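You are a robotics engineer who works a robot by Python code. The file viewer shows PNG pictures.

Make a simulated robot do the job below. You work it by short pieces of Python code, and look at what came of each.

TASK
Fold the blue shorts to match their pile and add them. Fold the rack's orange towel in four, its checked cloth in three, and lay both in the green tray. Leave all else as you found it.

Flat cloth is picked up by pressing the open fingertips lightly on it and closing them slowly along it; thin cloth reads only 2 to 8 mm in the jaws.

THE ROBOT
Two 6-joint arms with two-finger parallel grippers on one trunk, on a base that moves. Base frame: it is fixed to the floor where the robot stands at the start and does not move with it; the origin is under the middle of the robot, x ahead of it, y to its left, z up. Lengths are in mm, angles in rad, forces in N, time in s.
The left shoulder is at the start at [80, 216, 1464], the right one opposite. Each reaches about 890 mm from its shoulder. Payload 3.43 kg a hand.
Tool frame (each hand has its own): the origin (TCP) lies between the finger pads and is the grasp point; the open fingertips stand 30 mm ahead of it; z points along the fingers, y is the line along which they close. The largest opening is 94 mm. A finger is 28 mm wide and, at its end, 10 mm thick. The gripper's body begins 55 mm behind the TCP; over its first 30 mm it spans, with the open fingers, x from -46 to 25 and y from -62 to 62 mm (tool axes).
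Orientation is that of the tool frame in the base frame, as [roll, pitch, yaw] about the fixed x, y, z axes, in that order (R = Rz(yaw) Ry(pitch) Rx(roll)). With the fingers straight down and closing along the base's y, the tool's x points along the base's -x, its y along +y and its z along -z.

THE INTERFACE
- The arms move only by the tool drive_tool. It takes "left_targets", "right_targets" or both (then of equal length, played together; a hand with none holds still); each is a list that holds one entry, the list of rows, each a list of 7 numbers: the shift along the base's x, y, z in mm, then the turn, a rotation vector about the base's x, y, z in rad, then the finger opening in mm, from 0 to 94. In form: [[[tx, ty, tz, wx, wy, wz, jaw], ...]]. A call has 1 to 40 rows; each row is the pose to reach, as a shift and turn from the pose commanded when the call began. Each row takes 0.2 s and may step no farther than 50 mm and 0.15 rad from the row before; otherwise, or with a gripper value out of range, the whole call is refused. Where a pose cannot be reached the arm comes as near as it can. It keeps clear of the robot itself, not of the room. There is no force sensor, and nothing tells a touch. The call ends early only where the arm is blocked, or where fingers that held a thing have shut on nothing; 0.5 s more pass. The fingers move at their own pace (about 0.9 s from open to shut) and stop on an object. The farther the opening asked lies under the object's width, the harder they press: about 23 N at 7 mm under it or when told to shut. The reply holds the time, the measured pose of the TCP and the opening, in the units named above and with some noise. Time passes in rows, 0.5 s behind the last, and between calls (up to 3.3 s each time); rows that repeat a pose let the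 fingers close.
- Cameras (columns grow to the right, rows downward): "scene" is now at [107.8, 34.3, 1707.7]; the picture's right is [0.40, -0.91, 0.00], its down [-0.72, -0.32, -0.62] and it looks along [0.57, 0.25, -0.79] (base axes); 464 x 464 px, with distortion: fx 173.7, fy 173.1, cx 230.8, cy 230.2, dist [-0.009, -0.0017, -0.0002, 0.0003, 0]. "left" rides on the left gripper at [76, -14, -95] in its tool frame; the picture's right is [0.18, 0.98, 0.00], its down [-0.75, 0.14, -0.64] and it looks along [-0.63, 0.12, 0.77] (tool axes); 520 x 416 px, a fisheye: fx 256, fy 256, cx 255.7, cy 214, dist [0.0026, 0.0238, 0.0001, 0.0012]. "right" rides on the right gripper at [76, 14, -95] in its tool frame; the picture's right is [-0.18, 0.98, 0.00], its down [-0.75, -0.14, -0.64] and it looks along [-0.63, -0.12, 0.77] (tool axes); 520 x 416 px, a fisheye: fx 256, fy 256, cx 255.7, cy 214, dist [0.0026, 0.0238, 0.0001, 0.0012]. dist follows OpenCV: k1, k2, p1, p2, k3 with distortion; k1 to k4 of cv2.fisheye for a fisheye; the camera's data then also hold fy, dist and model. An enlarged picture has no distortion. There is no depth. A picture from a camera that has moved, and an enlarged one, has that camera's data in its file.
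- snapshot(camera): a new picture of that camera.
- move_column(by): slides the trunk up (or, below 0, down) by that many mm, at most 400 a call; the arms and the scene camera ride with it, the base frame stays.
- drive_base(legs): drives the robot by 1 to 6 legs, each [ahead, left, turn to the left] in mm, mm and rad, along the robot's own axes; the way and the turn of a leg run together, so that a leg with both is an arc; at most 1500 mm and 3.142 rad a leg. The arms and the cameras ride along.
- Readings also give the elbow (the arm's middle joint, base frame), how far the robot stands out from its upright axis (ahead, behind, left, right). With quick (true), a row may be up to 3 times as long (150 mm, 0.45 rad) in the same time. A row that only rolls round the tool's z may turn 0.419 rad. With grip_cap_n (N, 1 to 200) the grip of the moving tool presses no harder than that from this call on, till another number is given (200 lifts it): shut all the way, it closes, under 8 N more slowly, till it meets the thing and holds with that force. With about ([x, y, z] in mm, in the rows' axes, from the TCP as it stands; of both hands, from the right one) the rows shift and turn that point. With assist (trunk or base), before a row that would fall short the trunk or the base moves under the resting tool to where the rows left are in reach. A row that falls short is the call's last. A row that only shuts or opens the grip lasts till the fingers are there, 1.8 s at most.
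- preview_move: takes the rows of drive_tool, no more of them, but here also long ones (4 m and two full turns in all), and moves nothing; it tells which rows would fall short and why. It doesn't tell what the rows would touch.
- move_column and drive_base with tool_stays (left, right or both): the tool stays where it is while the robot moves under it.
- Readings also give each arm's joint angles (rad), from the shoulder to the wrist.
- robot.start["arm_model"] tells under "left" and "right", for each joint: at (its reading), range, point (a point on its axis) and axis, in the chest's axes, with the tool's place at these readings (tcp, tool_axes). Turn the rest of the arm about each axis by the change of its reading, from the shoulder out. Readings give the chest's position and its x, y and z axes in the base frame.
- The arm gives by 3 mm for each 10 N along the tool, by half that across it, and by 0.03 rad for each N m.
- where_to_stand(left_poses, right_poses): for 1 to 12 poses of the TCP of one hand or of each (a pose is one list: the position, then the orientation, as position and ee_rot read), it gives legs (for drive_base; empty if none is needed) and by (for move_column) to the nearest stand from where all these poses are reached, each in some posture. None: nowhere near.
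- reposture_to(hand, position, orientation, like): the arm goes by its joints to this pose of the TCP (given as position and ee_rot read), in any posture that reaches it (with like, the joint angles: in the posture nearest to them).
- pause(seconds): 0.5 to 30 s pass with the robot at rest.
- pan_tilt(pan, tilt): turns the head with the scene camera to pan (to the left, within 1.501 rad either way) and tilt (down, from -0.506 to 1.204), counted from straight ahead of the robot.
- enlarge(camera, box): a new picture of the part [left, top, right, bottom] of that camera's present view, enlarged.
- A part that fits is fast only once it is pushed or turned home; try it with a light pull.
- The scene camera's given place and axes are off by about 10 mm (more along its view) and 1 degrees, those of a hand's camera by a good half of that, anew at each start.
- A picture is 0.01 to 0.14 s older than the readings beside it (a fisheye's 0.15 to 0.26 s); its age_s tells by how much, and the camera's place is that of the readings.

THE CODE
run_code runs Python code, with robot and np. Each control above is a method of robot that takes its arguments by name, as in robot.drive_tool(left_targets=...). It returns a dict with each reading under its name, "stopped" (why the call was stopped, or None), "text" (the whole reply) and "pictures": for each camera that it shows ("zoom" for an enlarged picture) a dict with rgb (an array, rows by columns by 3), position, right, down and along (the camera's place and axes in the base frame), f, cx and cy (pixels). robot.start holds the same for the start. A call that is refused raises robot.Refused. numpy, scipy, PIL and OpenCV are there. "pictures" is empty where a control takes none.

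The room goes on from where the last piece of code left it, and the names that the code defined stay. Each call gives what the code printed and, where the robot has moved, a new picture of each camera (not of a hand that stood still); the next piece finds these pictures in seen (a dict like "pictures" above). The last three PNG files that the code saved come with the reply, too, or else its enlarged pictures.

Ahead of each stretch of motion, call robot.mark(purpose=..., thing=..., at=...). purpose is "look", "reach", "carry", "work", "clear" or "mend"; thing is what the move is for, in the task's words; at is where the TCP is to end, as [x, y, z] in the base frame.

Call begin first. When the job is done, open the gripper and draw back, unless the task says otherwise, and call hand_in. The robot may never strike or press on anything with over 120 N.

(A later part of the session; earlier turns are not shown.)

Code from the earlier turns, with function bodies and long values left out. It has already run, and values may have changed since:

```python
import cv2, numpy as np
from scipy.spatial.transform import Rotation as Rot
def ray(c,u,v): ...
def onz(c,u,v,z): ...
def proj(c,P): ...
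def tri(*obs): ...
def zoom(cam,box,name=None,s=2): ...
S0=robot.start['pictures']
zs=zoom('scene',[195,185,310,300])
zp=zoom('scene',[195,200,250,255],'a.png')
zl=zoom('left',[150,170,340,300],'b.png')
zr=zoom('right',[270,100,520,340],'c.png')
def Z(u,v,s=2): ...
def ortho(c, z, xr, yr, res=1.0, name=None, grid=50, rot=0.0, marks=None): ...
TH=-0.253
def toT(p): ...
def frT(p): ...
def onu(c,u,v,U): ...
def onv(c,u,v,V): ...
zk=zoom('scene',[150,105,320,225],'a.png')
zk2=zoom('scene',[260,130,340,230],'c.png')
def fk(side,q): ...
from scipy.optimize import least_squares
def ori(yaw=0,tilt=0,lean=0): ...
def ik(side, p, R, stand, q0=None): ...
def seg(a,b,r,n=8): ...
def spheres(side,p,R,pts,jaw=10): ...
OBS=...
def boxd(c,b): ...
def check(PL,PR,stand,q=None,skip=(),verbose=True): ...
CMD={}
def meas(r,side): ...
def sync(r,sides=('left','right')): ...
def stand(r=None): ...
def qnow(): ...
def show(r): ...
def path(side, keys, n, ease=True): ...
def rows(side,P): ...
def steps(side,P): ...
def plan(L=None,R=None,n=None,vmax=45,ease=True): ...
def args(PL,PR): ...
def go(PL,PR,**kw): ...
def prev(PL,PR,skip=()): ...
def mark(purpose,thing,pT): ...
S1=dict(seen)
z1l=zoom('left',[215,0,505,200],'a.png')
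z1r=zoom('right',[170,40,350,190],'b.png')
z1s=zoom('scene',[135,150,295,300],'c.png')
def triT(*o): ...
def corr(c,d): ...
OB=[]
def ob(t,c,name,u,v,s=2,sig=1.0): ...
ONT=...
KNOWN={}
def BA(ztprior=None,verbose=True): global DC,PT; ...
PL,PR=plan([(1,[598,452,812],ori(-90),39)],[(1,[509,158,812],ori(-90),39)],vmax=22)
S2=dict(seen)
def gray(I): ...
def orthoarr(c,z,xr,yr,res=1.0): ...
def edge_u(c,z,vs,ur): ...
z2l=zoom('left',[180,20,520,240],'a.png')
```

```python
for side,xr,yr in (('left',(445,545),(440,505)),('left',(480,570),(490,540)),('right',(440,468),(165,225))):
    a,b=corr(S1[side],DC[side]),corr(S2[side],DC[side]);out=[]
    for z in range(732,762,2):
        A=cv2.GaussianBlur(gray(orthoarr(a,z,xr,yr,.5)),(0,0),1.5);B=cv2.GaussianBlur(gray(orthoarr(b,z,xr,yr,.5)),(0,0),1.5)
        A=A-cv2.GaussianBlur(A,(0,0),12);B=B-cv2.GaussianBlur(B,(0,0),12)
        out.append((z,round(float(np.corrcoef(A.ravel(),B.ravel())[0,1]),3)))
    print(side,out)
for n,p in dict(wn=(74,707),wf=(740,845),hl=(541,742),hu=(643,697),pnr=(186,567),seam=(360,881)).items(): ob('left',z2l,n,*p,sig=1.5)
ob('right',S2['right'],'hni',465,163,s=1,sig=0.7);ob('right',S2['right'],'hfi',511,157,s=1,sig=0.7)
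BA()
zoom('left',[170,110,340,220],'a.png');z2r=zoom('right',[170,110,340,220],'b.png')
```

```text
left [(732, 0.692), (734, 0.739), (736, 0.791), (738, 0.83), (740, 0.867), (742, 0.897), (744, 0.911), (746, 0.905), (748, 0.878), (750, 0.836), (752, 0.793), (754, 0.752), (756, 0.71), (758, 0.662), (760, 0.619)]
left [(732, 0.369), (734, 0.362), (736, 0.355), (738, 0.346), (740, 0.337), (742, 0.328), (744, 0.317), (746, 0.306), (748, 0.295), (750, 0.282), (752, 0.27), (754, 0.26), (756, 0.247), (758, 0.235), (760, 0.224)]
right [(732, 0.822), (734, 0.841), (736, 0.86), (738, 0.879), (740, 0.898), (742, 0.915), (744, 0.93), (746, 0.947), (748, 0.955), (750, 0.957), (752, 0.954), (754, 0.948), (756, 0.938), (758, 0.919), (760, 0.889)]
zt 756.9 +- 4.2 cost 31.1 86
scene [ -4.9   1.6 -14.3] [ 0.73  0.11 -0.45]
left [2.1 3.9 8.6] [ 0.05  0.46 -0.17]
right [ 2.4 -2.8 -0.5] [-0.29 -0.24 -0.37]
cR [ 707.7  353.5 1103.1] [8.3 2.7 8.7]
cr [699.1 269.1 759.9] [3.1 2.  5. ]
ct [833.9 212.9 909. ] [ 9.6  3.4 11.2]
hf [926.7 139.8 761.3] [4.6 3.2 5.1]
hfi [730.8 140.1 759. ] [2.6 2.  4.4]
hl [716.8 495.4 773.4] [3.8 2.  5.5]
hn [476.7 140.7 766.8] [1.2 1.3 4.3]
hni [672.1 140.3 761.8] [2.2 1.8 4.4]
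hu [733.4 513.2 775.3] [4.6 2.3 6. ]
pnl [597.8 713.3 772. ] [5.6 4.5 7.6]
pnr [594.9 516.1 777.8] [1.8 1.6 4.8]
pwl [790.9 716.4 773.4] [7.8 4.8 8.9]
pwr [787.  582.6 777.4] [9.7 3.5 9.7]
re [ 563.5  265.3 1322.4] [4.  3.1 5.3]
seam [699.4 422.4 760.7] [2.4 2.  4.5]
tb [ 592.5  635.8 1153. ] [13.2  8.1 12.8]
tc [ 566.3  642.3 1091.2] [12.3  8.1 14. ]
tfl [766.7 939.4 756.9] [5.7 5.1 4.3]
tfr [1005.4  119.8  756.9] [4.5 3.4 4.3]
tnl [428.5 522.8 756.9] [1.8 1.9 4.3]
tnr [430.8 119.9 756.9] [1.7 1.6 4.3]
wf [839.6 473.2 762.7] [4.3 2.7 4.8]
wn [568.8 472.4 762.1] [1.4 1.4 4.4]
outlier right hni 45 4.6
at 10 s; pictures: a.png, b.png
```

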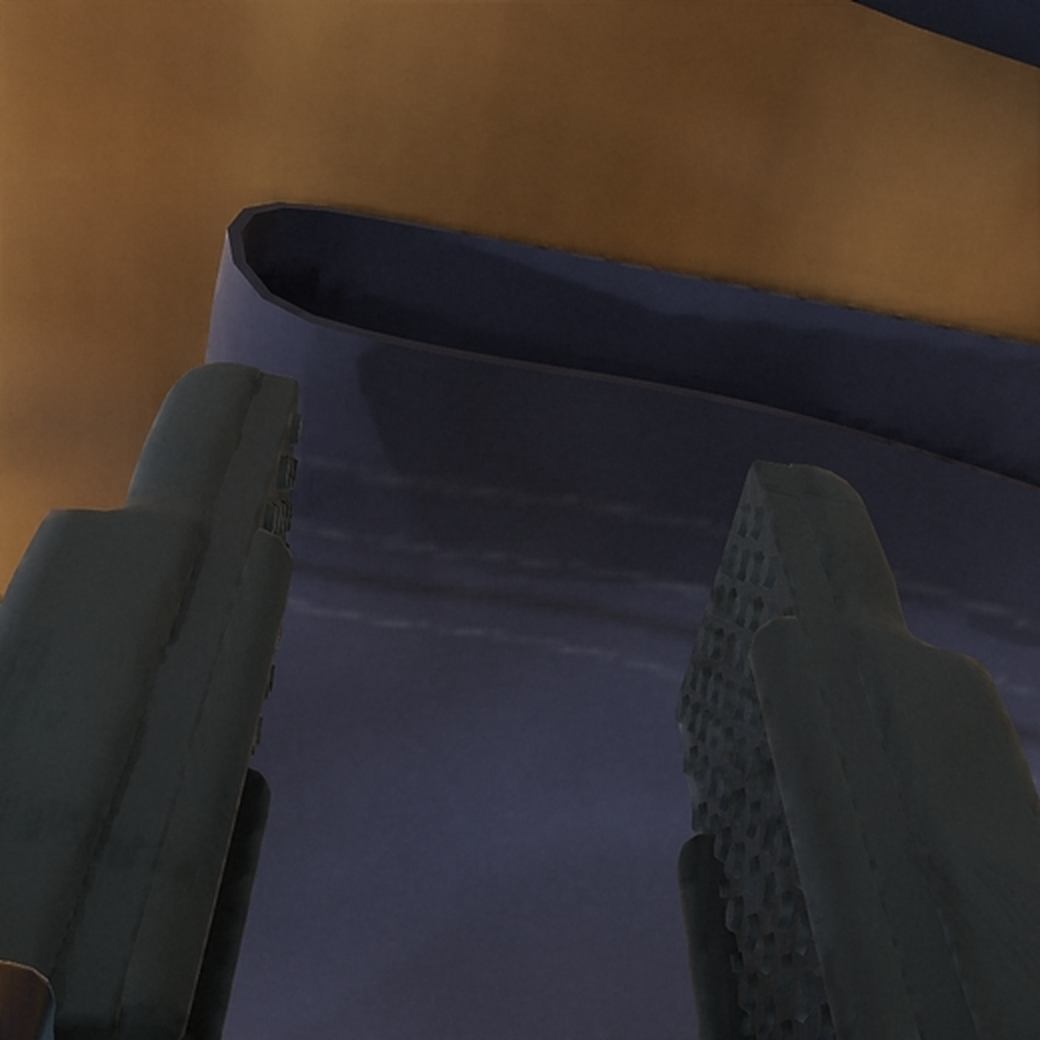

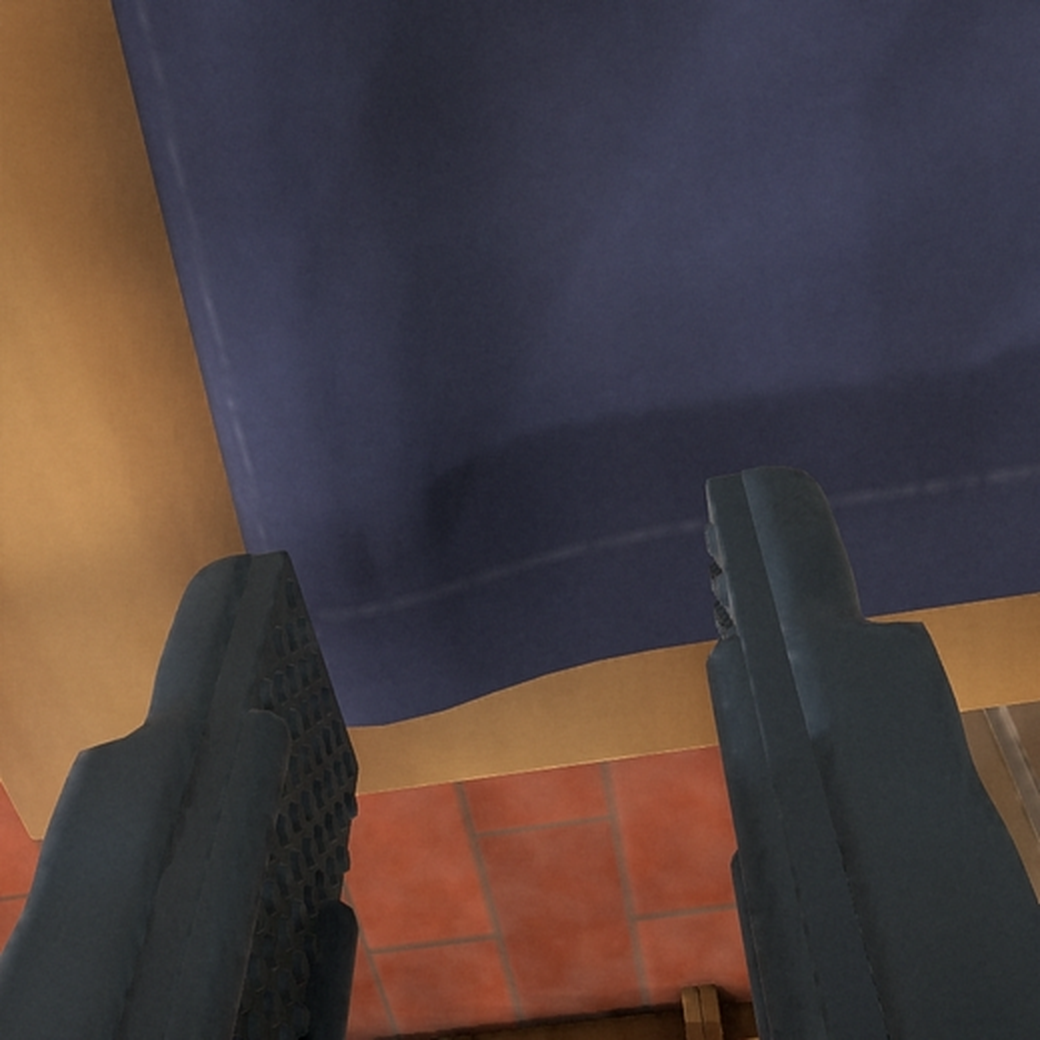

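```python
OB[45]=OB[45][:5]+(3,)
BA(ztprior=(750,1.5))
PL,PR=plan([(1,[599,453,783],ori(-90),39)],[(1,[509,157,783],ori(-90),39)],n=4)
r=go(PL,PR)
```

```text
zt 750.8 +- 1.5 cost 25.4 87
scene [ -4.8   3.1 -10.8] [ 0.64  0.12 -0.35]
left [ 2.3  0.7 12.8] [ 0.08  0.4  -0.14]
right [ 2.  -5.4  3.6] [-0.11 -0.25 -0.3 ]
cR [ 708.   353.  1098.1] [8.3 2.7 8.3]
cr [699.2 268.7 753.8] [3.  1.9 3.1]
ct [833.8 212.2 903.5] [ 9.6  3.4 10.8]
hf [926.7 138.8 755.2] [4.6 3.2 3.3]
hfi [730.8 139.6 753.6] [2.6 1.9 2.5]
hl [717.2 495.1 767.8] [3.8 2.  4.1]
hn [476.4 140.5 761.3] [1.2 1.3 2.8]
hni [670.9 139.6 756.1] [2.2 1.9 2.6]
hu [733.7 512.9 769.8] [4.6 2.2 4.8]
pnl [598.6 713.8 765.8] [5.6 4.5 6.4]
pnr [595.1 516.  772.3] [1.8 1.6 3.1]
pwl [792.2 716.8 766.8] [7.8 4.8 7.8]
pwr [787.4 582.2 771.8] [9.7 3.4 9. ]
re [ 563.6  264.8 1318.1] [4.  3.1 4.8]
seam [699.7 422.  754.9] [2.4 1.9 2.6]
tb [ 594.2  636.5 1147.2] [13.2  8.1 12.5]
tc [ 567.9  643.1 1085.2] [12.3  8.1 13.6]
tfl [768.1 940.2 750.8] [5.6 5.1 1.5]
tfr [1005.3  118.8  750.8] [4.5 3.3 1.5]
tnl [428.8 523.1 750.8] [1.7 1.9 1.5]
tnr [430.5 119.8 750.8] [1.7 1.6 1.5]
wf [840.2 472.6 756.8] [4.3 2.6 3. ]
wn [569.  472.2 756.5] [1.4 1.4 2.5]
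left [598.2 452.4 792.7] err [-0.8 -0.6  9.7] rot err [-0.003 -0.007  0.003] w 39.2
right [508.3 157.4 792.6] err [-0.7  0.4  9.6] rot err [-0.002 -0.009  0.002] w 39.2
t 11.4 stand [9.22470e+01 2.98389e+02 2.00000e-03 1.36470e+03] stopped None
["left joints allow a turn about the tool's z of: [1.571, -4.363]", "right joints allow a turn about the tool's z of: [1.222, -4.712]"]
at 11 s; pictures: scene, right, left
```

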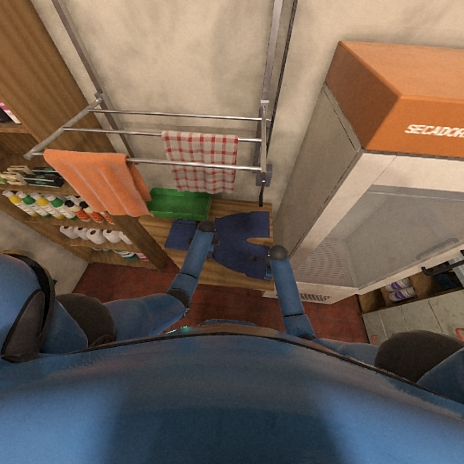

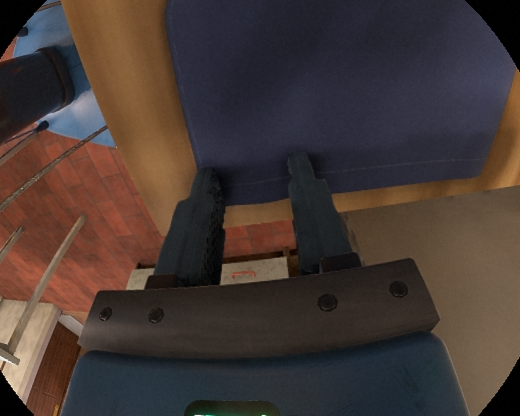

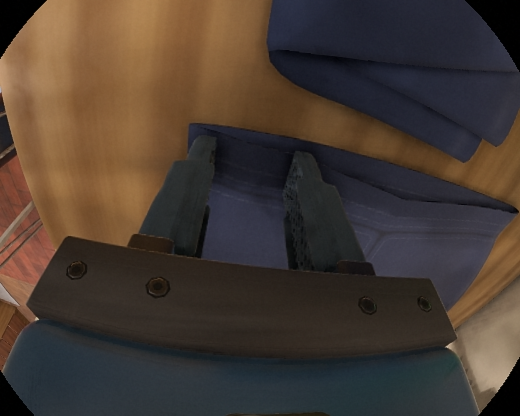

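```python
ZT=760.
PL=[(np.array([599,453,790.]),ori(-90),j) for j in (39,34,29,24,19,14,9,0,0)]
PR=[(np.array([509,157,790.]),ori(-90),j) for j in (39,34,29,24,19,14,9,0,0)]
r=go(PL,PR)
zoom('left',[170,90,340,220],'a.png');zoom('right',[170,90,340,220],'b.png')
```

```text
left [598.5 452.3 793.2] err [-0.5 -0.7  3.2] rot err [-0.002 -0.002  0.002] w 8.4
right [510.  157.3 793.3] err [1.  0.3 3.3] rot err [ 0.    -0.007  0.005] w 8.0
t 19.3 stand [9.68110e+01 2.97917e+02 2.00000e-03 1.36380e+03] stopped None
["left joints allow a turn about the tool's z of: [1.571, -4.363]", "right joints allow a turn about the tool's z of: [1.222, -4.712]"]
at 19 s; pictures: scene, right, left, a.png, b.png
```

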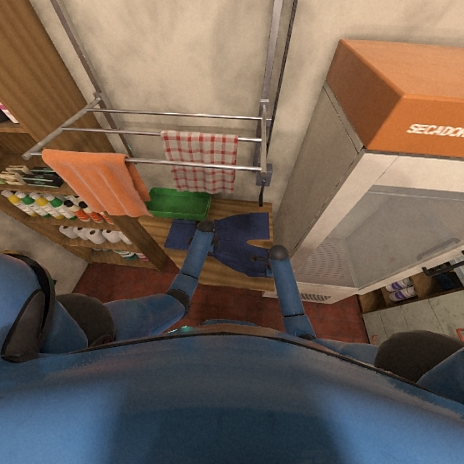

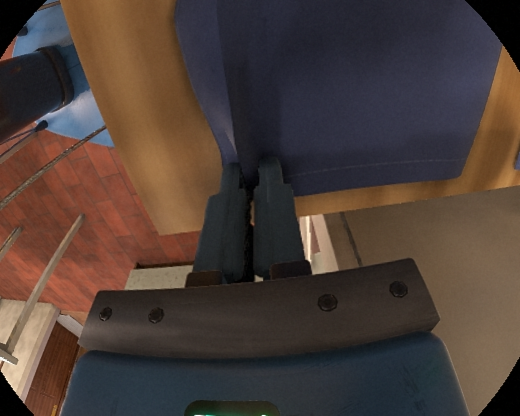

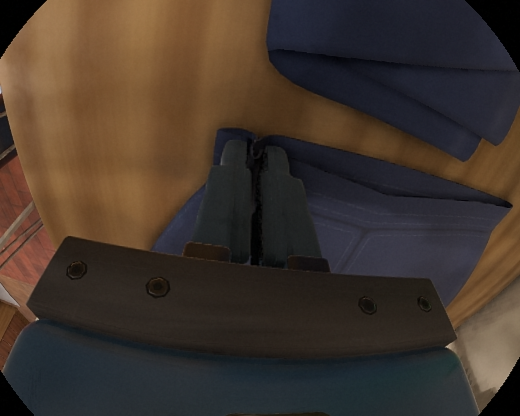

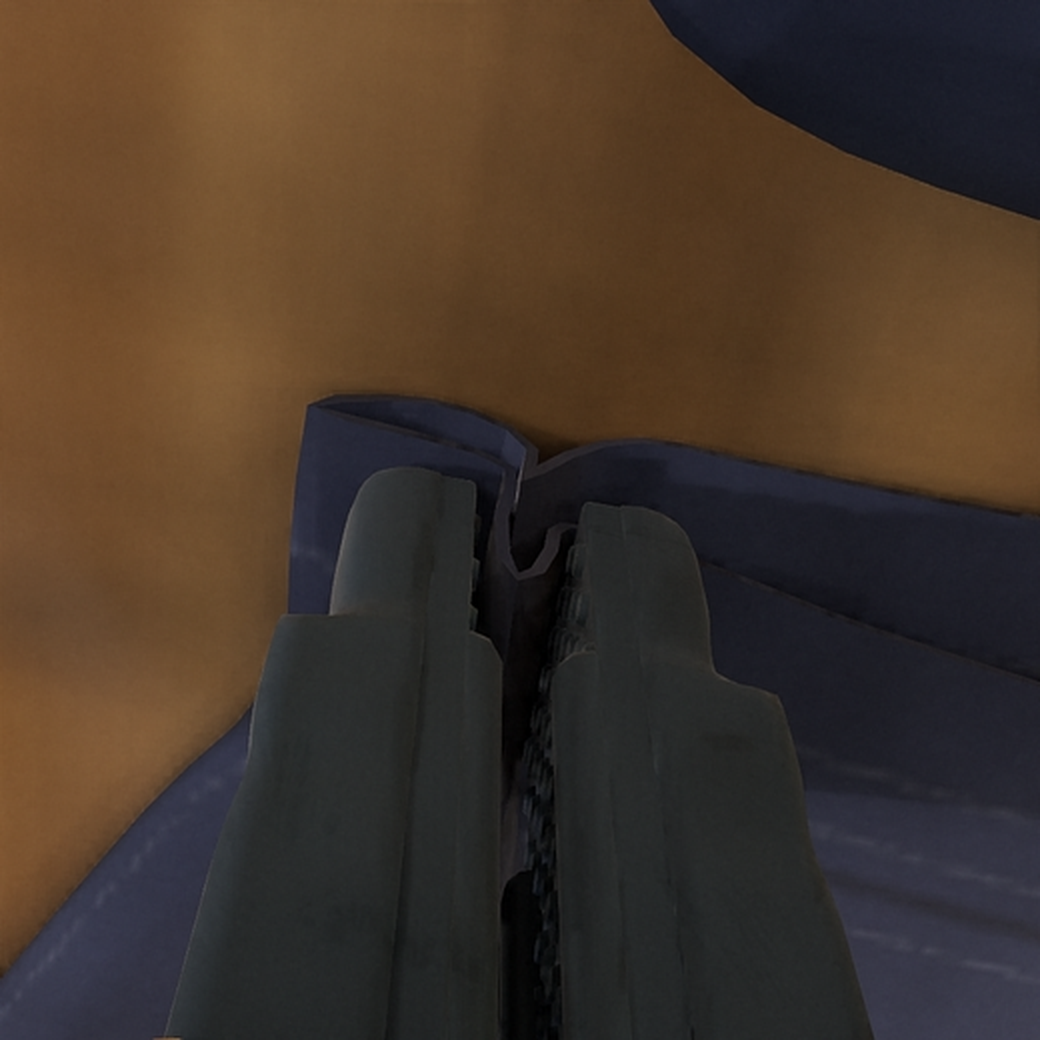

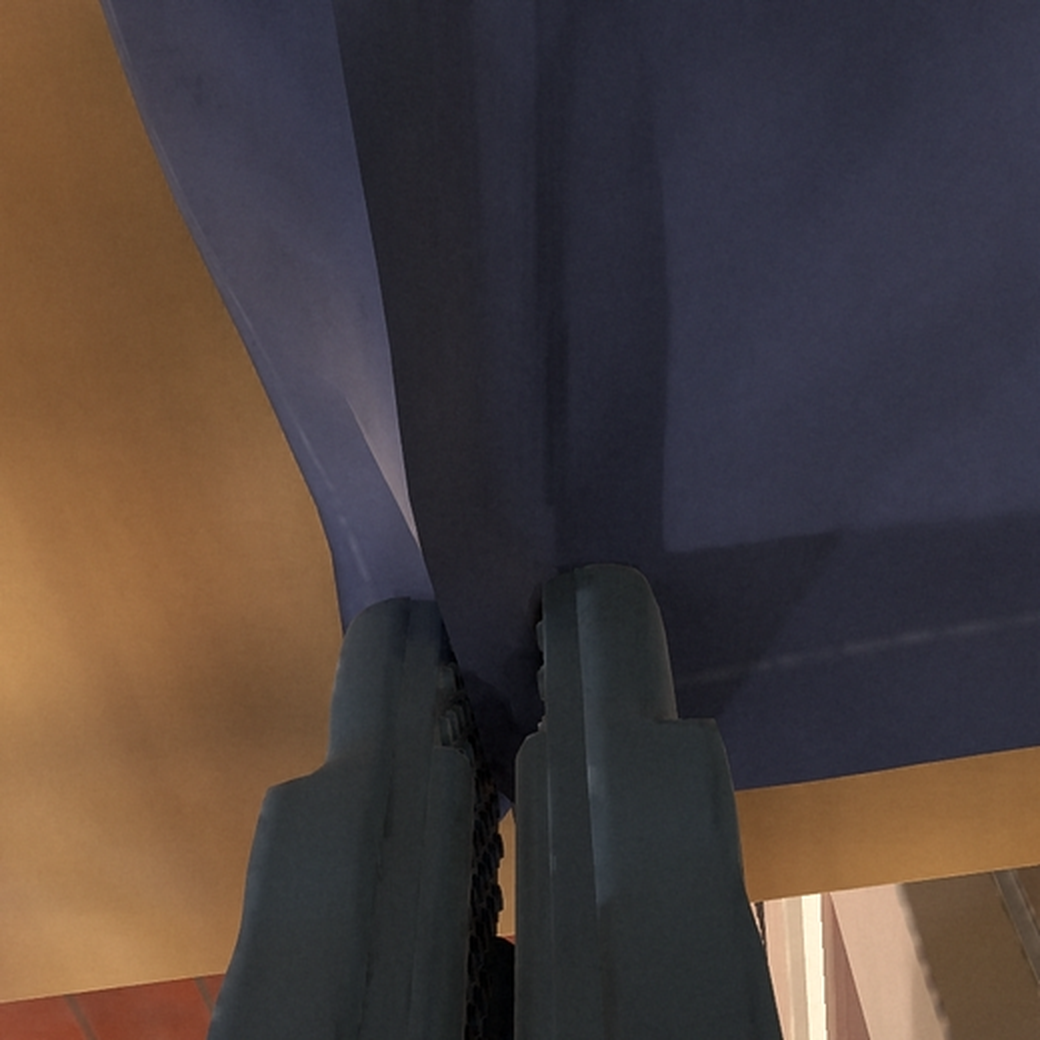

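```python
BA(ztprior=(760,0.5),verbose=False)
mark('work','blue shorts',[499,453,845])
PL,PR=plan([(.25,[592,453,815],ori(-90),0),(1,[499,453,845],ori(-90),0)],[(.25,[502,157,815],ori(-90),0),(1,[409,157,850],ori(-90),0)],vmax=22)
print(len(PL));r=go(PL,PR)
def top(name='a.png',box=[135,160,295,310],z=765,xr=(360,1020),yr=(60,800),res=.75):
    zz=corr(zoom('scene',box),DC['scene']);ortho(zz,z,xr,yr,res,name,rot=TH);return zz
top();
```

```text
zt 760.0 +- 0.5 cost 24.5 87
scene [ -4.3   1.8 -15.4] [ 0.8   0.08 -0.38]
left [1.7 5.5 7. ] [ 0.04  0.48 -0.12]
right [ 2.1 -1.3 -1.7] [-0.21 -0.14 -0.25]
8
left [498.8 453.1 844.8] err [-0.2  0.1 -0.2] rot err [-0.002  0.     0.002] w 4.8
right [409.1 157.2 849.4] err [ 0.1  0.2 -0.6] rot err [-0.002  0.    -0.004] w 4.2
t 21.5 stand [9.85310e+01 2.98052e+02 2.00000e-03 1.36370e+03] stopped None
["left joints allow a turn about the tool's z of: [1.571, -4.363]", "right joints allow a turn about the tool's z of: [1.047, -4.887]"]
at 22 s; pictures: scene, right, left, a.png
```

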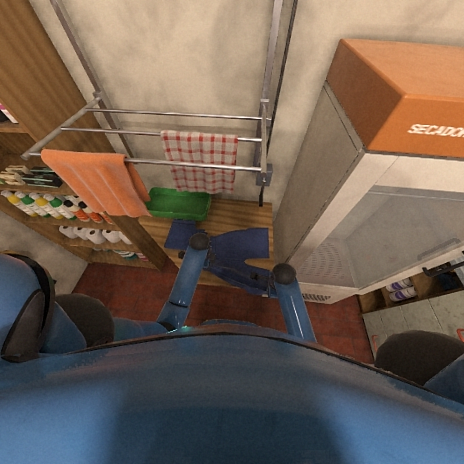

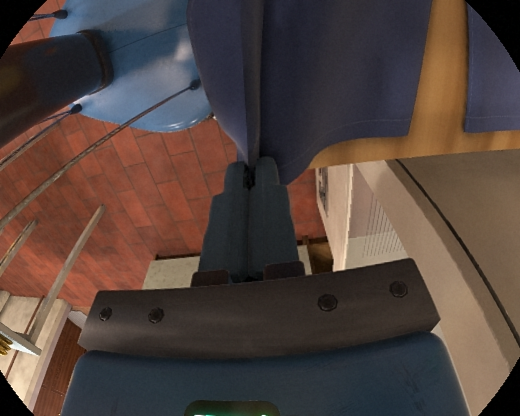

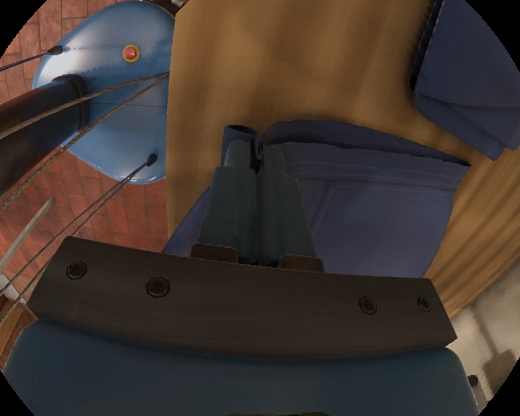

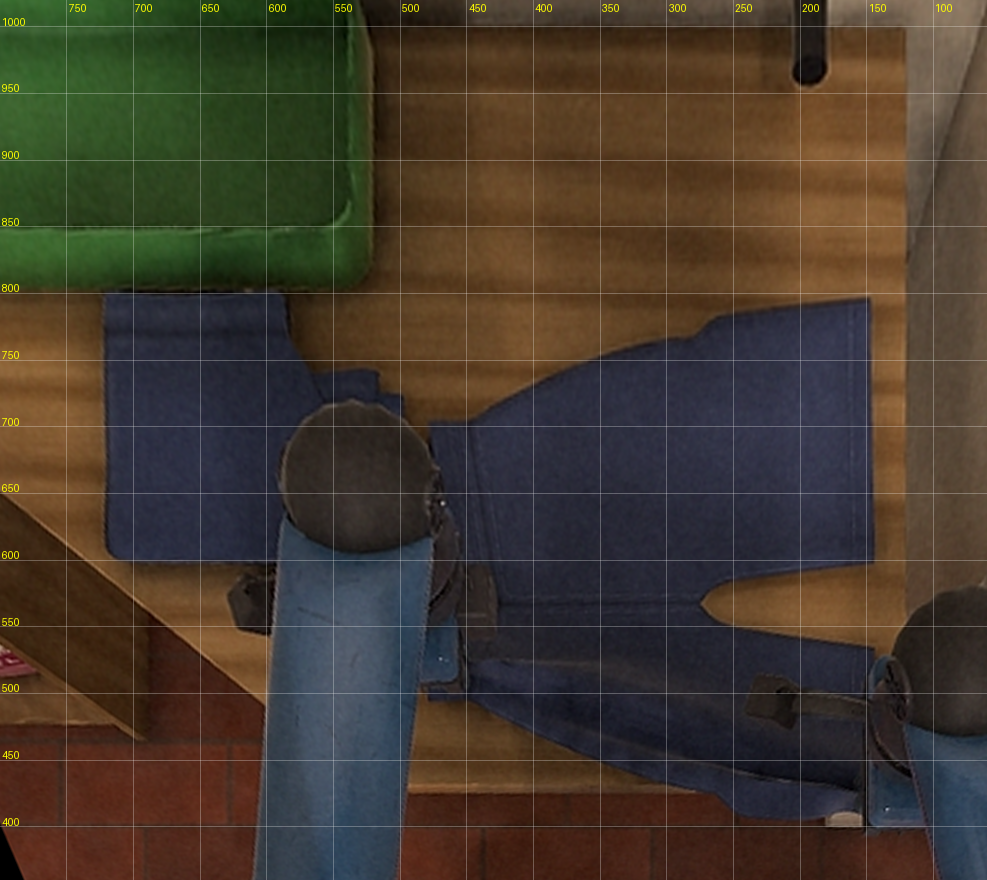

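```python
mark('work','blue shorts',[636,453,815])
L=[(.25,[528,453,852],ori(-90),0),(.5,[565,453,857],ori(-90),0),(.75,[606,453,845],ori(-90,-8),0),(1,[636,454,815],ori(-90,-15),0)]
R=[(.25,[478,157,897],ori(-90,6),0),(.5,[565,157,922],ori(-90,9),0),(.75,[655,158,893],ori(-90,4),0),(1,[718,160,825],ori(-90,0),0)]
PL,PR=plan(L,R,vmax=32)
OBS['table']=([430,120,730],[1000,940,760]);OBS['crank']=([822,198,892],[920,226,925]);OBS['crankarm']=([890,198,892],[920,226,1030]);OBS['gear']=([905,165,950],[1000,255,1070]);OBS['wall']=([1000,-900,0],[1100,1800,2500]);OBS['tray']=([802,520,760],[995,905,825]);OBS['dryer']=([555,-560,0],[1000,66,1520])
check(PL,PR,stand(),qnow());pv=robot.preview_move(**args(PL,PR))['text'];print(pv)
if 'every row' in pv:
    r=go(PL,PR);top()
```

```text
left 0 [-0.19 -0.06  0.    1.91  0.   -1.85 -1.39] elbow [ 193.  511. 1000.]
  right 0 [-0.3  -0.28  0.    2.16 -0.01 -1.86  1.87] elbow [ 117.   63. 1005.]
  left 14 [-0.12  0.47  0.    1.07  0.03 -1.8  -1.45] elbow [ 375.  491. 1058.]
  right 14 [-0.14  0.58  0.    0.95 -0.   -1.53  1.71] elbow [ 406.  115. 1081.]
  near: {('right', 'dryer'): (25, 'fore', 13), ('left', 'check'): (4, 'wrist', 12)}
every row is in reach
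left [636.1 453.3 814.7] err [ 0.1 -0.7 -0.3] rot err [ 0.002 -0.     0.005] w 4.6
right [717.5 160.4 823.5] err [-0.5  0.4 -1.5] rot err [0.003 0.004 0.   ] w 4.0
t 25.3 stand [9.91620e+01 2.98008e+02 2.00000e-03 1.36370e+03] stopped None
["left joints allow a turn about the tool's z of: [1.571, -4.363]", "right joints allow a turn about the tool's z of: [1.222, -4.712]"]
at 25 s; pictures: scene, right, left, a.png
```

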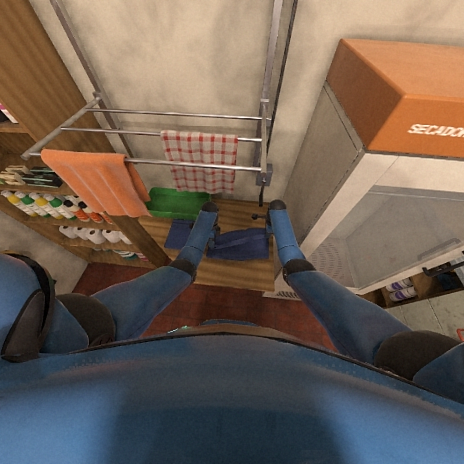

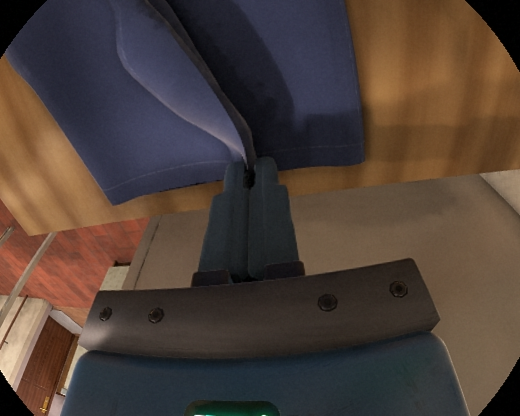

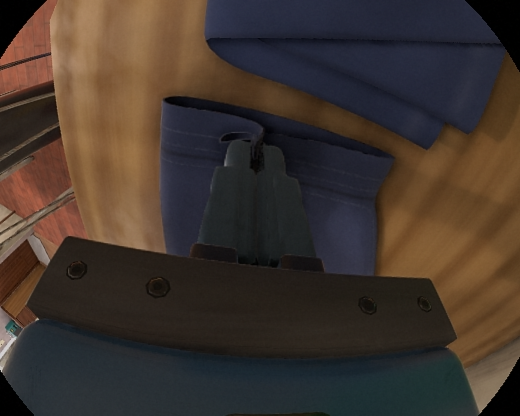

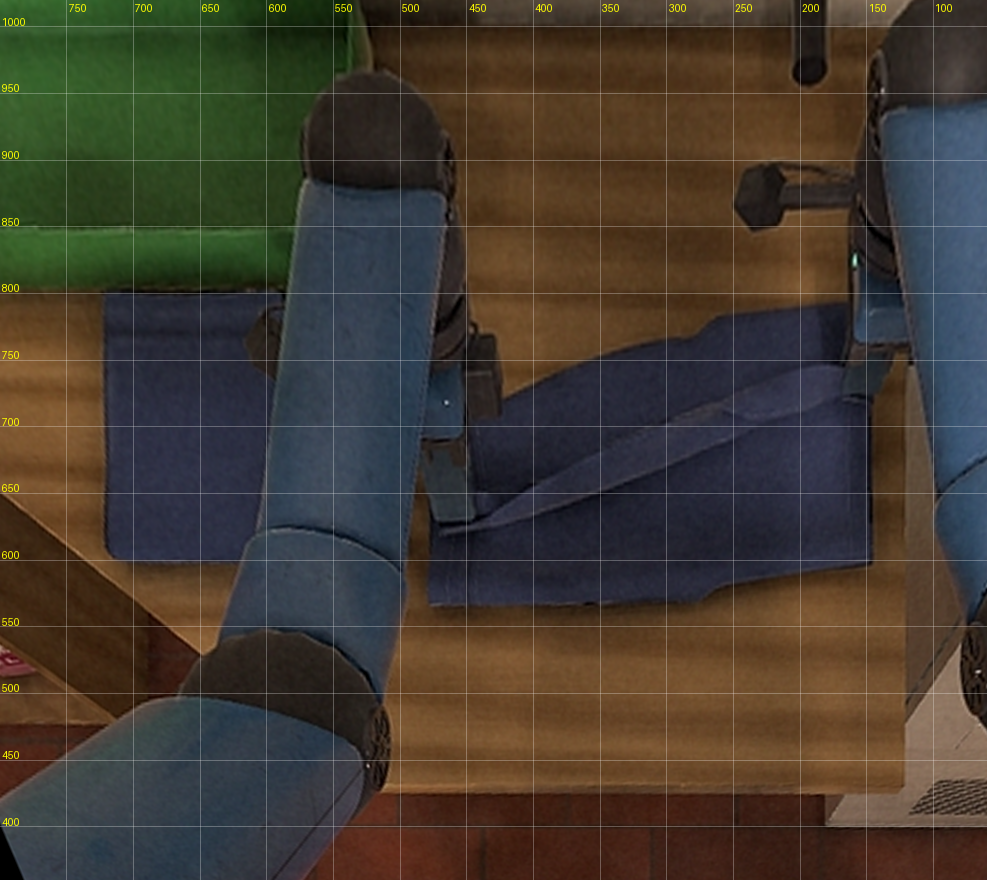

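```python
mark('work','blue shorts',[645,454,806])
PL,PR=plan([(1,[645,454,806],ori(-90,-8),0)],[(1,[730,160,807],ori(-90,0),0)],n=2)
PL+=[(np.array(p,float),ori(-90,t),j) for p,t,j in [([648,454,806],-4,28),([654,454,806],0,28),([666,454,806],0,28),([680,454,806],0,28),([694,454,807],0,28),([706,454,812],3,28),([712,454,830],6,28),([705,454,860],10,28)]]
PR+=[(np.array(p,float),ori(-90,t),j) for p,t,j in [([733,160,807],0,28),([739,160,807],0,28),([751,160,807],3,28),([765,160,807],7,28),([778,160,808],11,28),([788,160,812],15,28),([790,160,830],18,28),([772,160,860],18,28)]]
check(PL,PR,stand(),qnow());pv=robot.preview_move(**args(PL,PR))['text'];print(pv)
if 'every row' in pv:
    r=go(PL,PR);top()
```

```text
left 0 [-0.12  0.44  0.    1.11  0.02 -1.76 -1.45] elbow [ 367.  491. 1053.]
  right 0 [-0.14  0.61  0.    0.87 -0.   -1.48  1.71] elbow [ 415.  116. 1088.]
  left 9 [-0.12  0.4   0.    1.34 -0.02 -1.57 -1.45] elbow [ 353.  493. 1045.]
  right 9 [-0.14  0.53  0.    1.11 -0.05 -1.33  1.72] elbow [ 393.  114. 1070.]
  near: {('left', 'check'): (-19, 'wrist', 9), ('right', 'dryer'): (22, 'fore', 2), ('right', 'crank'): (11, 'body', 7)}
every row is in reach
left [704.2 453.5 859.4] err [-0.8 -0.5 -0.6] rot err [0.002 0.004 0.   ] w 27.6
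right [771.5 159.6 860.1] err [-0.5 -0.4  0.1] rot err [-0.     0.006  0.   ] w 28.0
t 28.6 stand [9.8653e+01 2.9798e+02 2.0000e-03 1.3637e+03] stopped None
["left joints allow a turn about the tool's z of: [1.571, -4.363]", "right joints allow a turn about the tool's z of: [1.222, -4.712]"]
at 29 s; pictures: scene, right, left, a.png
```

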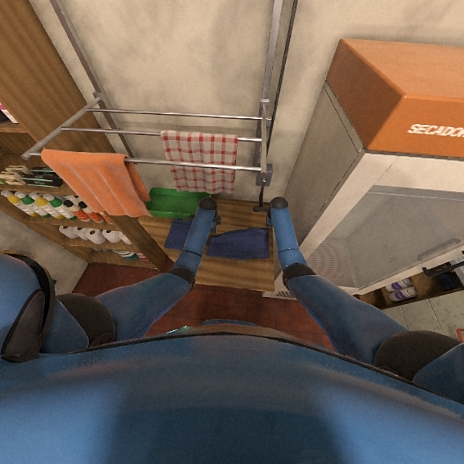

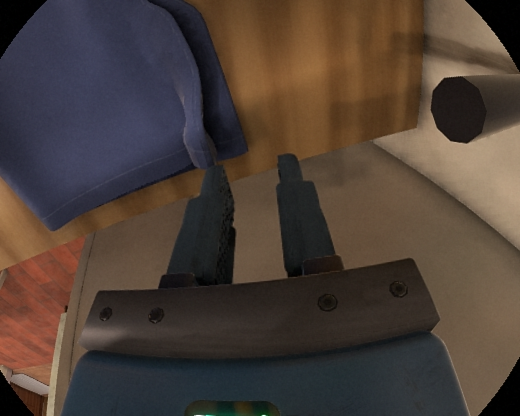

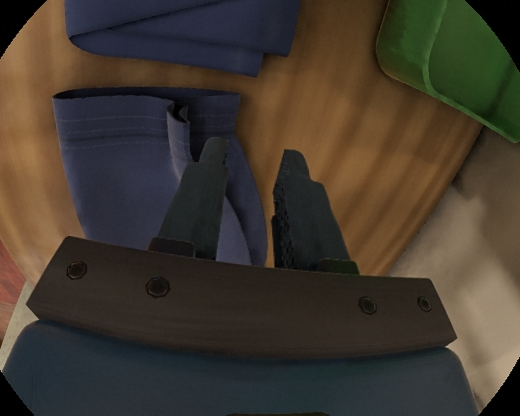

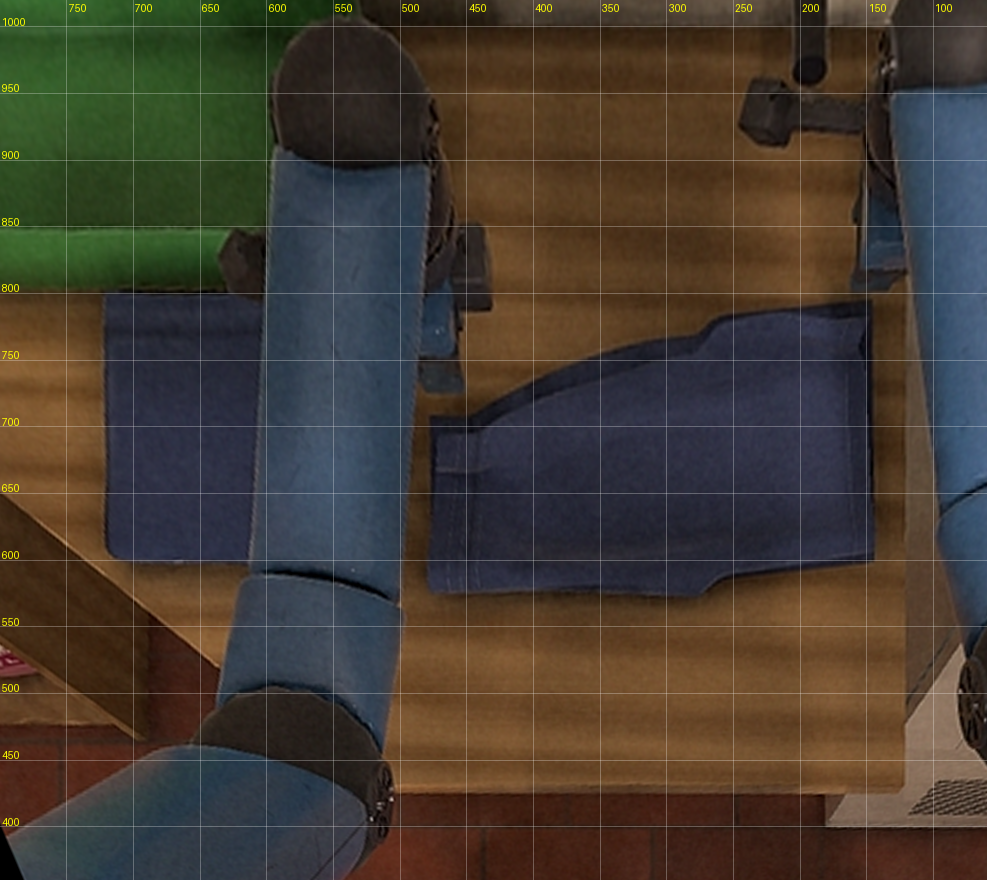

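```python
S3=dict(seen)
zoom('left',[40,60,270,230],'a.png');zoom('right',[90,0,290,200],'b.png');zoom('scene',[155,150,285,280],'c.png')
```

```text
at 29 s; pictures: a.png, b.png, c.png
```

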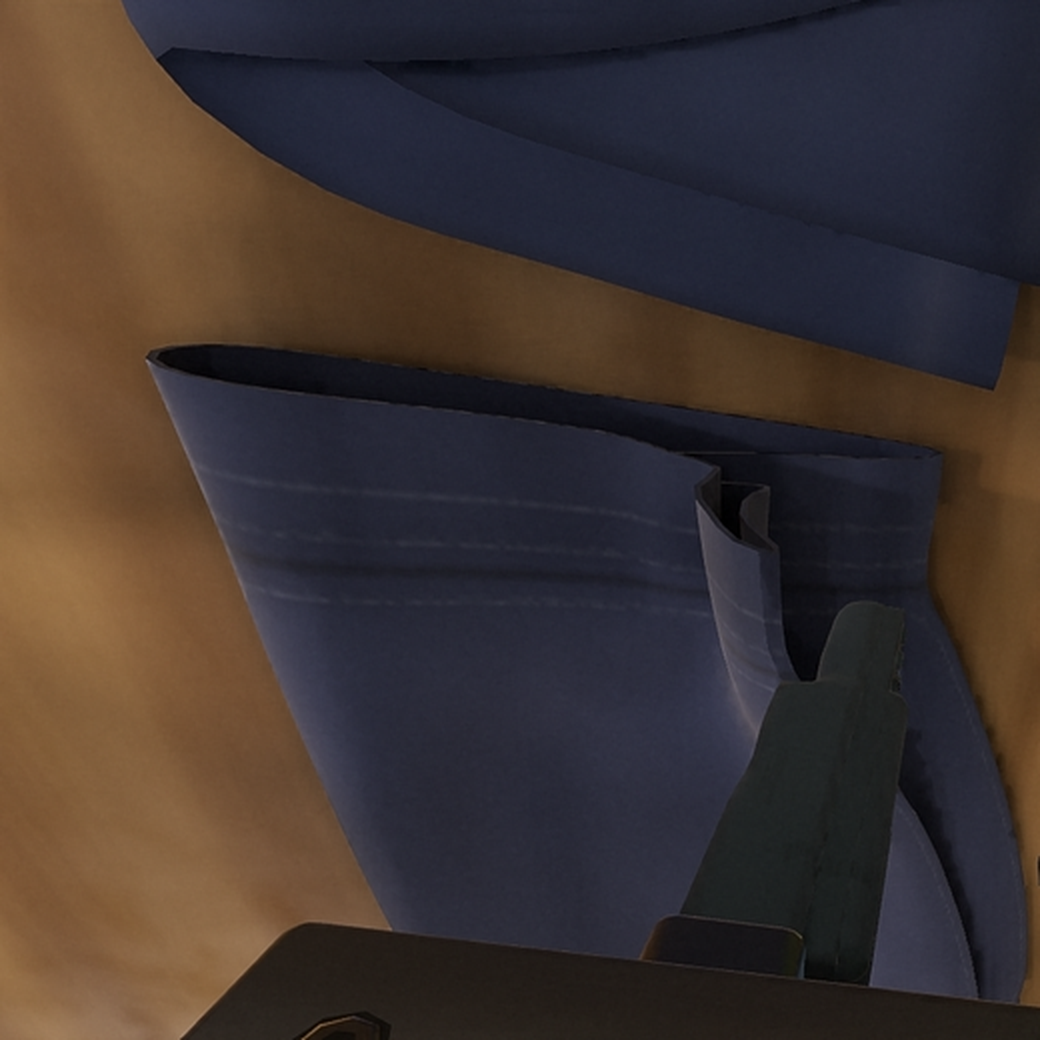

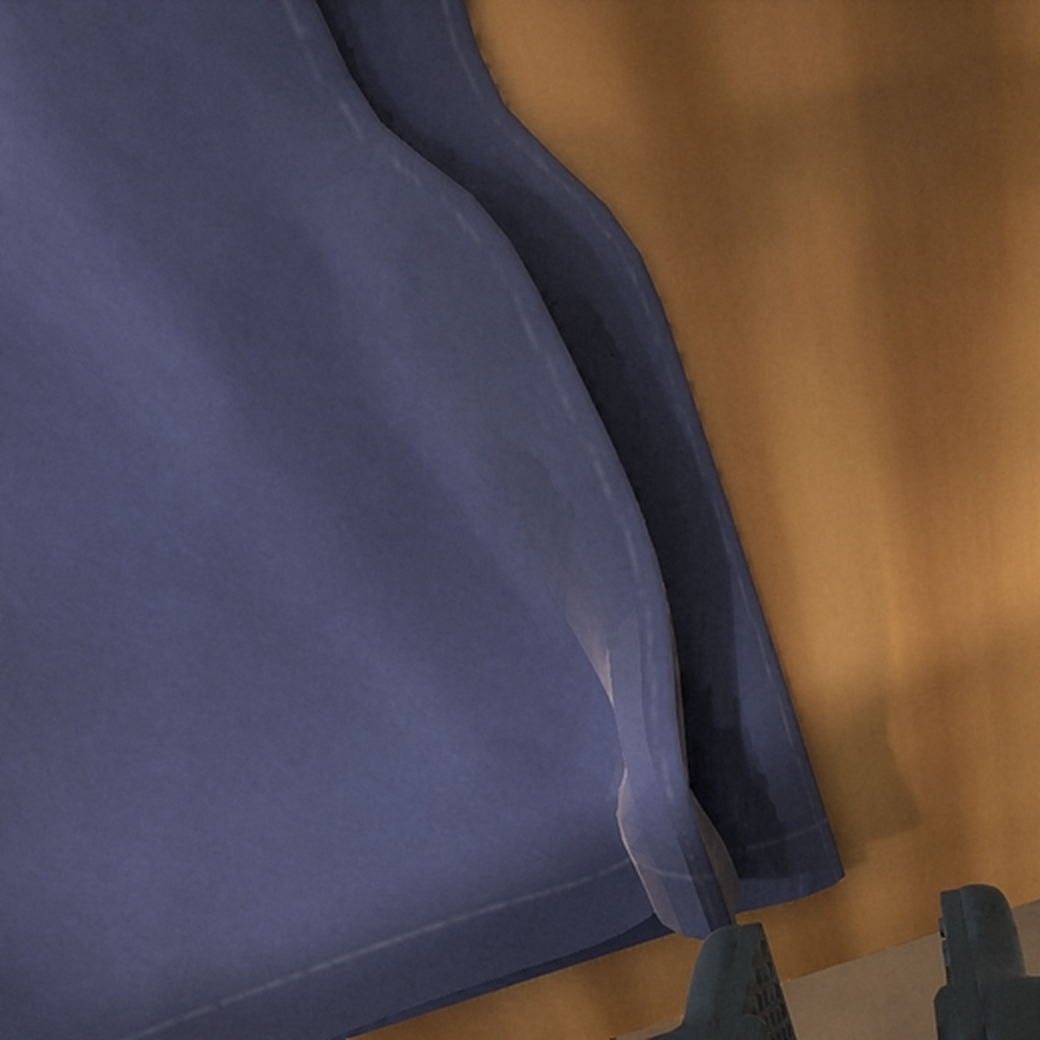

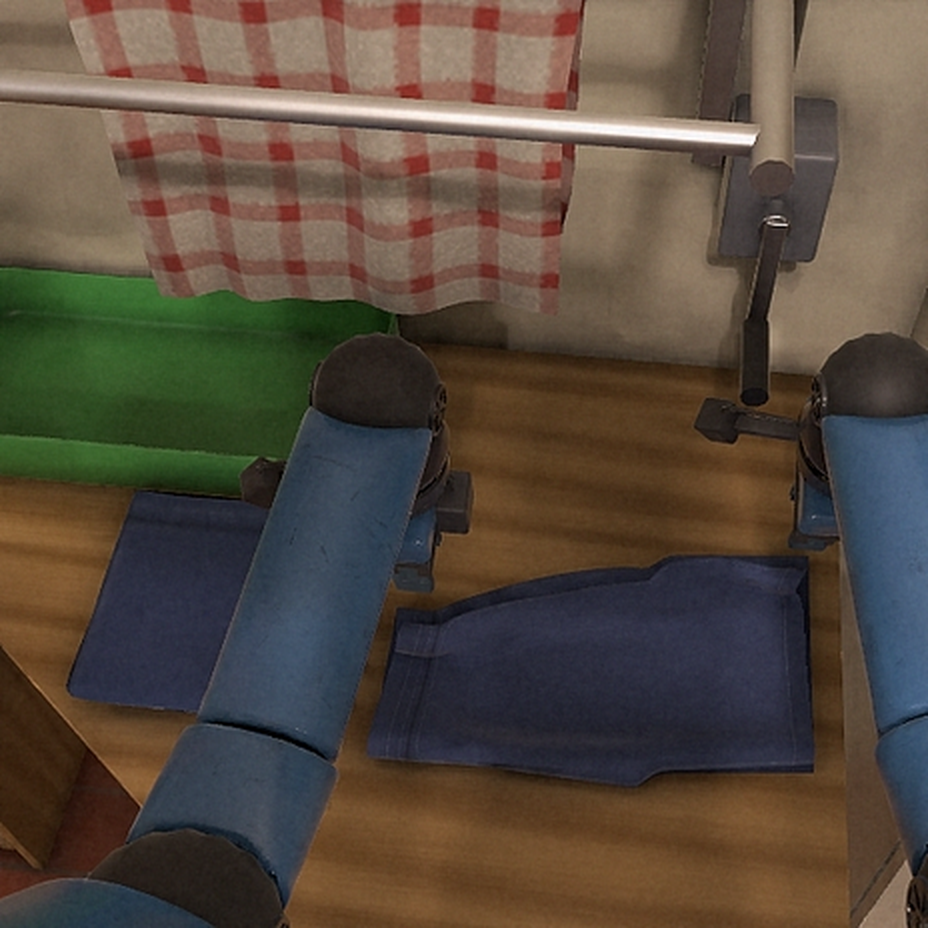

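```python
zc=corr(zoom('scene',[155,150,285,280]),DC['scene']);za=corr(zoom('left',[40,60,270,230]),DC['left']);zb=corr(zoom('right',[90,0,290,200]),DC['right'])
print('flap L back top',triT((zc,*Z(396,651)),(za,*Z(698,495))),'front',triT((zc,*Z(398,621)),(za,*Z(768,490))),'bottom corner',triT((zc,*Z(397,607)),(za,*Z(941,455))))
print('flap R top',triT((zc,*Z(807,570)),(zb,*Z(720,935))),'back',triT((zc,*Z(797,594)),(zb,*Z(660,920))),'bottom corner',triT((zc,*Z(808,557)),(zb,*Z(845,877))))
print('crank tip',triT((zc,*Z(754,396)),(corr(S3['right'],DC['right']),458,109)))
```

```text
flap L back top (array([657.7, 467.4, 783.7]), [0.8, 0.8]) front (array([673.9, 470.9, 796.9]), [3.4, 3.4]) bottom corner (array([706.9, 477.2, 767.2]), [0.1, 0.1])
flap R top (array([759.9, 153.9, 794. ]), [1.4, 1.4]) back (array([747.6, 156.9, 779.2]), [1.2, 1.2]) bottom corner (array([793.6, 146.1, 765.9]), [0.2, 0.2])
crank tip (array([835.2, 212.9, 910.4]), [0.1, 0.1])
at 29 s; pictures: 050_zoom.png, 051_zoom.png, 052_zoom.png
```

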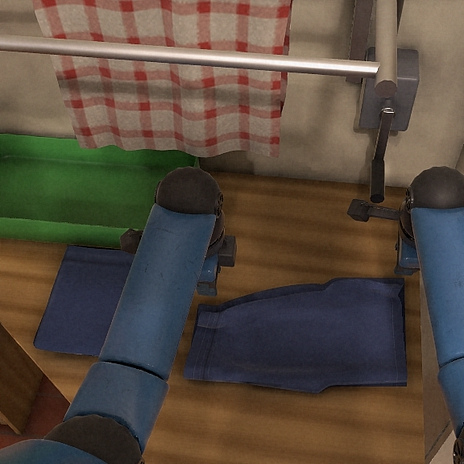

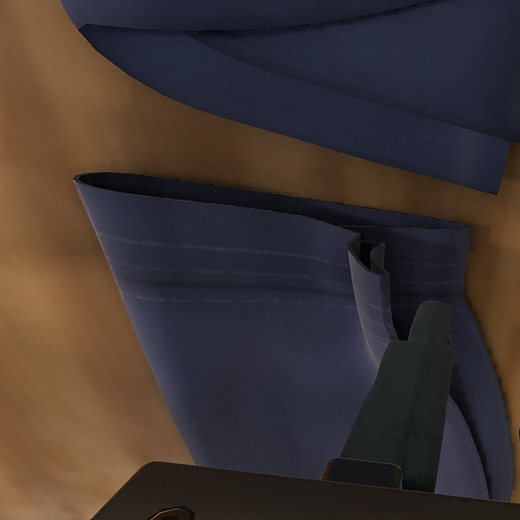

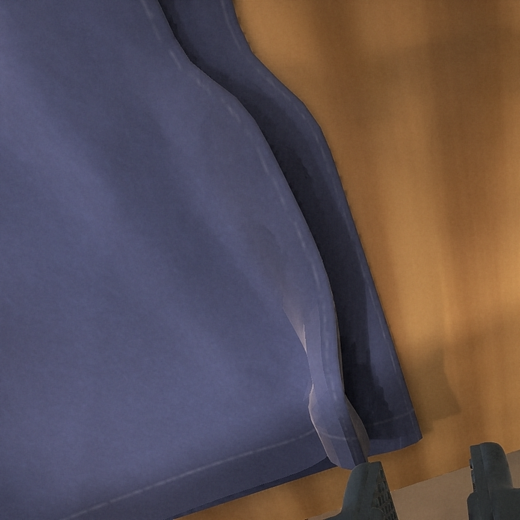

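```python
def check(PL,PR,stand,q=None,skip=(),verbose=False):
    q=dict(q or {'left':None,'right':None});worst={};ok=True
    n=len(PL or PR)
    for i in range(n):
        SS={}
        for side,P in (('left',PL),('right',PR)):
            if not P:
                if side not in CMD or i>0 and False: continue
                p,R=CMD[side][0],CMD[side][1]
            else: p,R=np.array(P[i][0],float),P[i][1]
            qq,e,pts=ik(side,p,R,stand,q[side]);q[side]=qq
            if e>2: print('  IK',side,i,round(e,1),qq.round(2));ok=False
            SS[side]=spheres(side,p,R,pts)
            if verbose and (n<8 or i in (0,n-1)): print(' ',side,i,qq.round(2),'elbow',pts[3].round())
            for nm,c,r in SS[side]:
                for k,b in OBS.items():
                    if k in skip: continue
                    d=boxd(c,b)-r
                    if d<worst.get((side,k),(35,))[0]: worst[(side,k)]=(round(d),nm,i)
        if len(SS)==2:
            for a in SS['left']:
                for b in SS['right']:
                    d=np.linalg.norm(a[1]-b[1])-a[2]-b[2]
                    if d<worst.get(('L','R'),(50,))[0]: worst[('L','R')]=(round(d),a[0]+'-'+b[0],i)
    print('  near:',worst)
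    return ok and all(v[0]>2 for v in worst.values())
def safe(PL,PR,skip=(),**kw):
    ok=check(PL,PR,stand(),qnow(),skip=skip)
    pv=robot.preview_move(**args(PL,PR))['text'];print('rows',len(PL or PR),pv[:700])
    if ok and pv.strip().startswith('every row'): return go(PL,PR,**kw)
    print('NOT MOVED')
def W(lst): return [(np.array(p,float),R,j) for p,R,j in lst]
OBS['check']=([698,340,1088],[732,592,1325]);OBS['towel']=([562,630,1068],[602,895,1325])
mark('work','blue shorts',[665,456,796])
PL,PR=plan([(.55,[648,456,840],ori(-90,8),0),(1,[641,456,795],ori(-90,2),0)],[(.55,[738,162,840],ori(-90,8),0),(1,[731,162,795],ori(-90,2),0)],n=6)
for k,j in enumerate((12,24,36,46)):
    PL+=W([([641+j/2,456,795+j/60],ori(-90,2),j)]);PR+=W([([731+j/2,162,795+j/60],ori(-90,2),j)])
PL+=W([([665,456,796],ori(-90,1),46),([665,456,806],ori(-90,2),46),([658,452,835],ori(-90,6),46)]);PR+=W([([755,162,796],ori(-90,1),46),([755,162,806],ori(-90,2),46),([750,166,835],ori(-90,4),46)])
r=safe(PL,PR)
if r: zoom('left',[60,60,360,230],'a.png');zoom('right',[90,20,360,220],'b.png');top('c.png')
```

```text
near: {('left', 'check'): (1, 'wrist', 0), ('right', 'dryer'): (22, 'fore', 10), ('right', 'crank'): (19, 'body', 12)}
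rows 13 every row is in reach
NOT MOVED
at 29 s; pictures: scene
```

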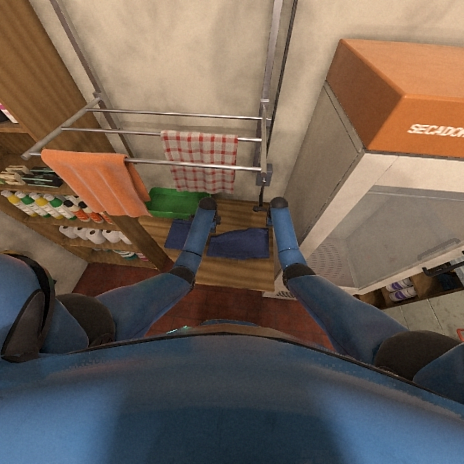

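```python
r=go(PL,PR)
zoom('left',[60,60,360,230],'a.png');zoom('right',[90,20,360,220],'b.png');top('c.png')
```

```text
left [657.4 451.3 834.6] err [-0.6 -0.7 -0.4] rot err [-0.     0.003  0.001] w 46.4
right [749.1 166.1 834.7] err [-0.9  0.1 -0.3] rot err [-0.004  0.     0.   ] w 46.4
t 32.0 stand [9.85570e+01 2.97955e+02 2.00000e-03 1.36370e+03] stopped None
["left joints allow a turn about the tool's z of: [1.571, -4.363]", "right joints allow a turn about the tool's z of: [1.222, -4.712]"]
at 32 s; pictures: scene, right, left, a.png, b.png, c.png
```

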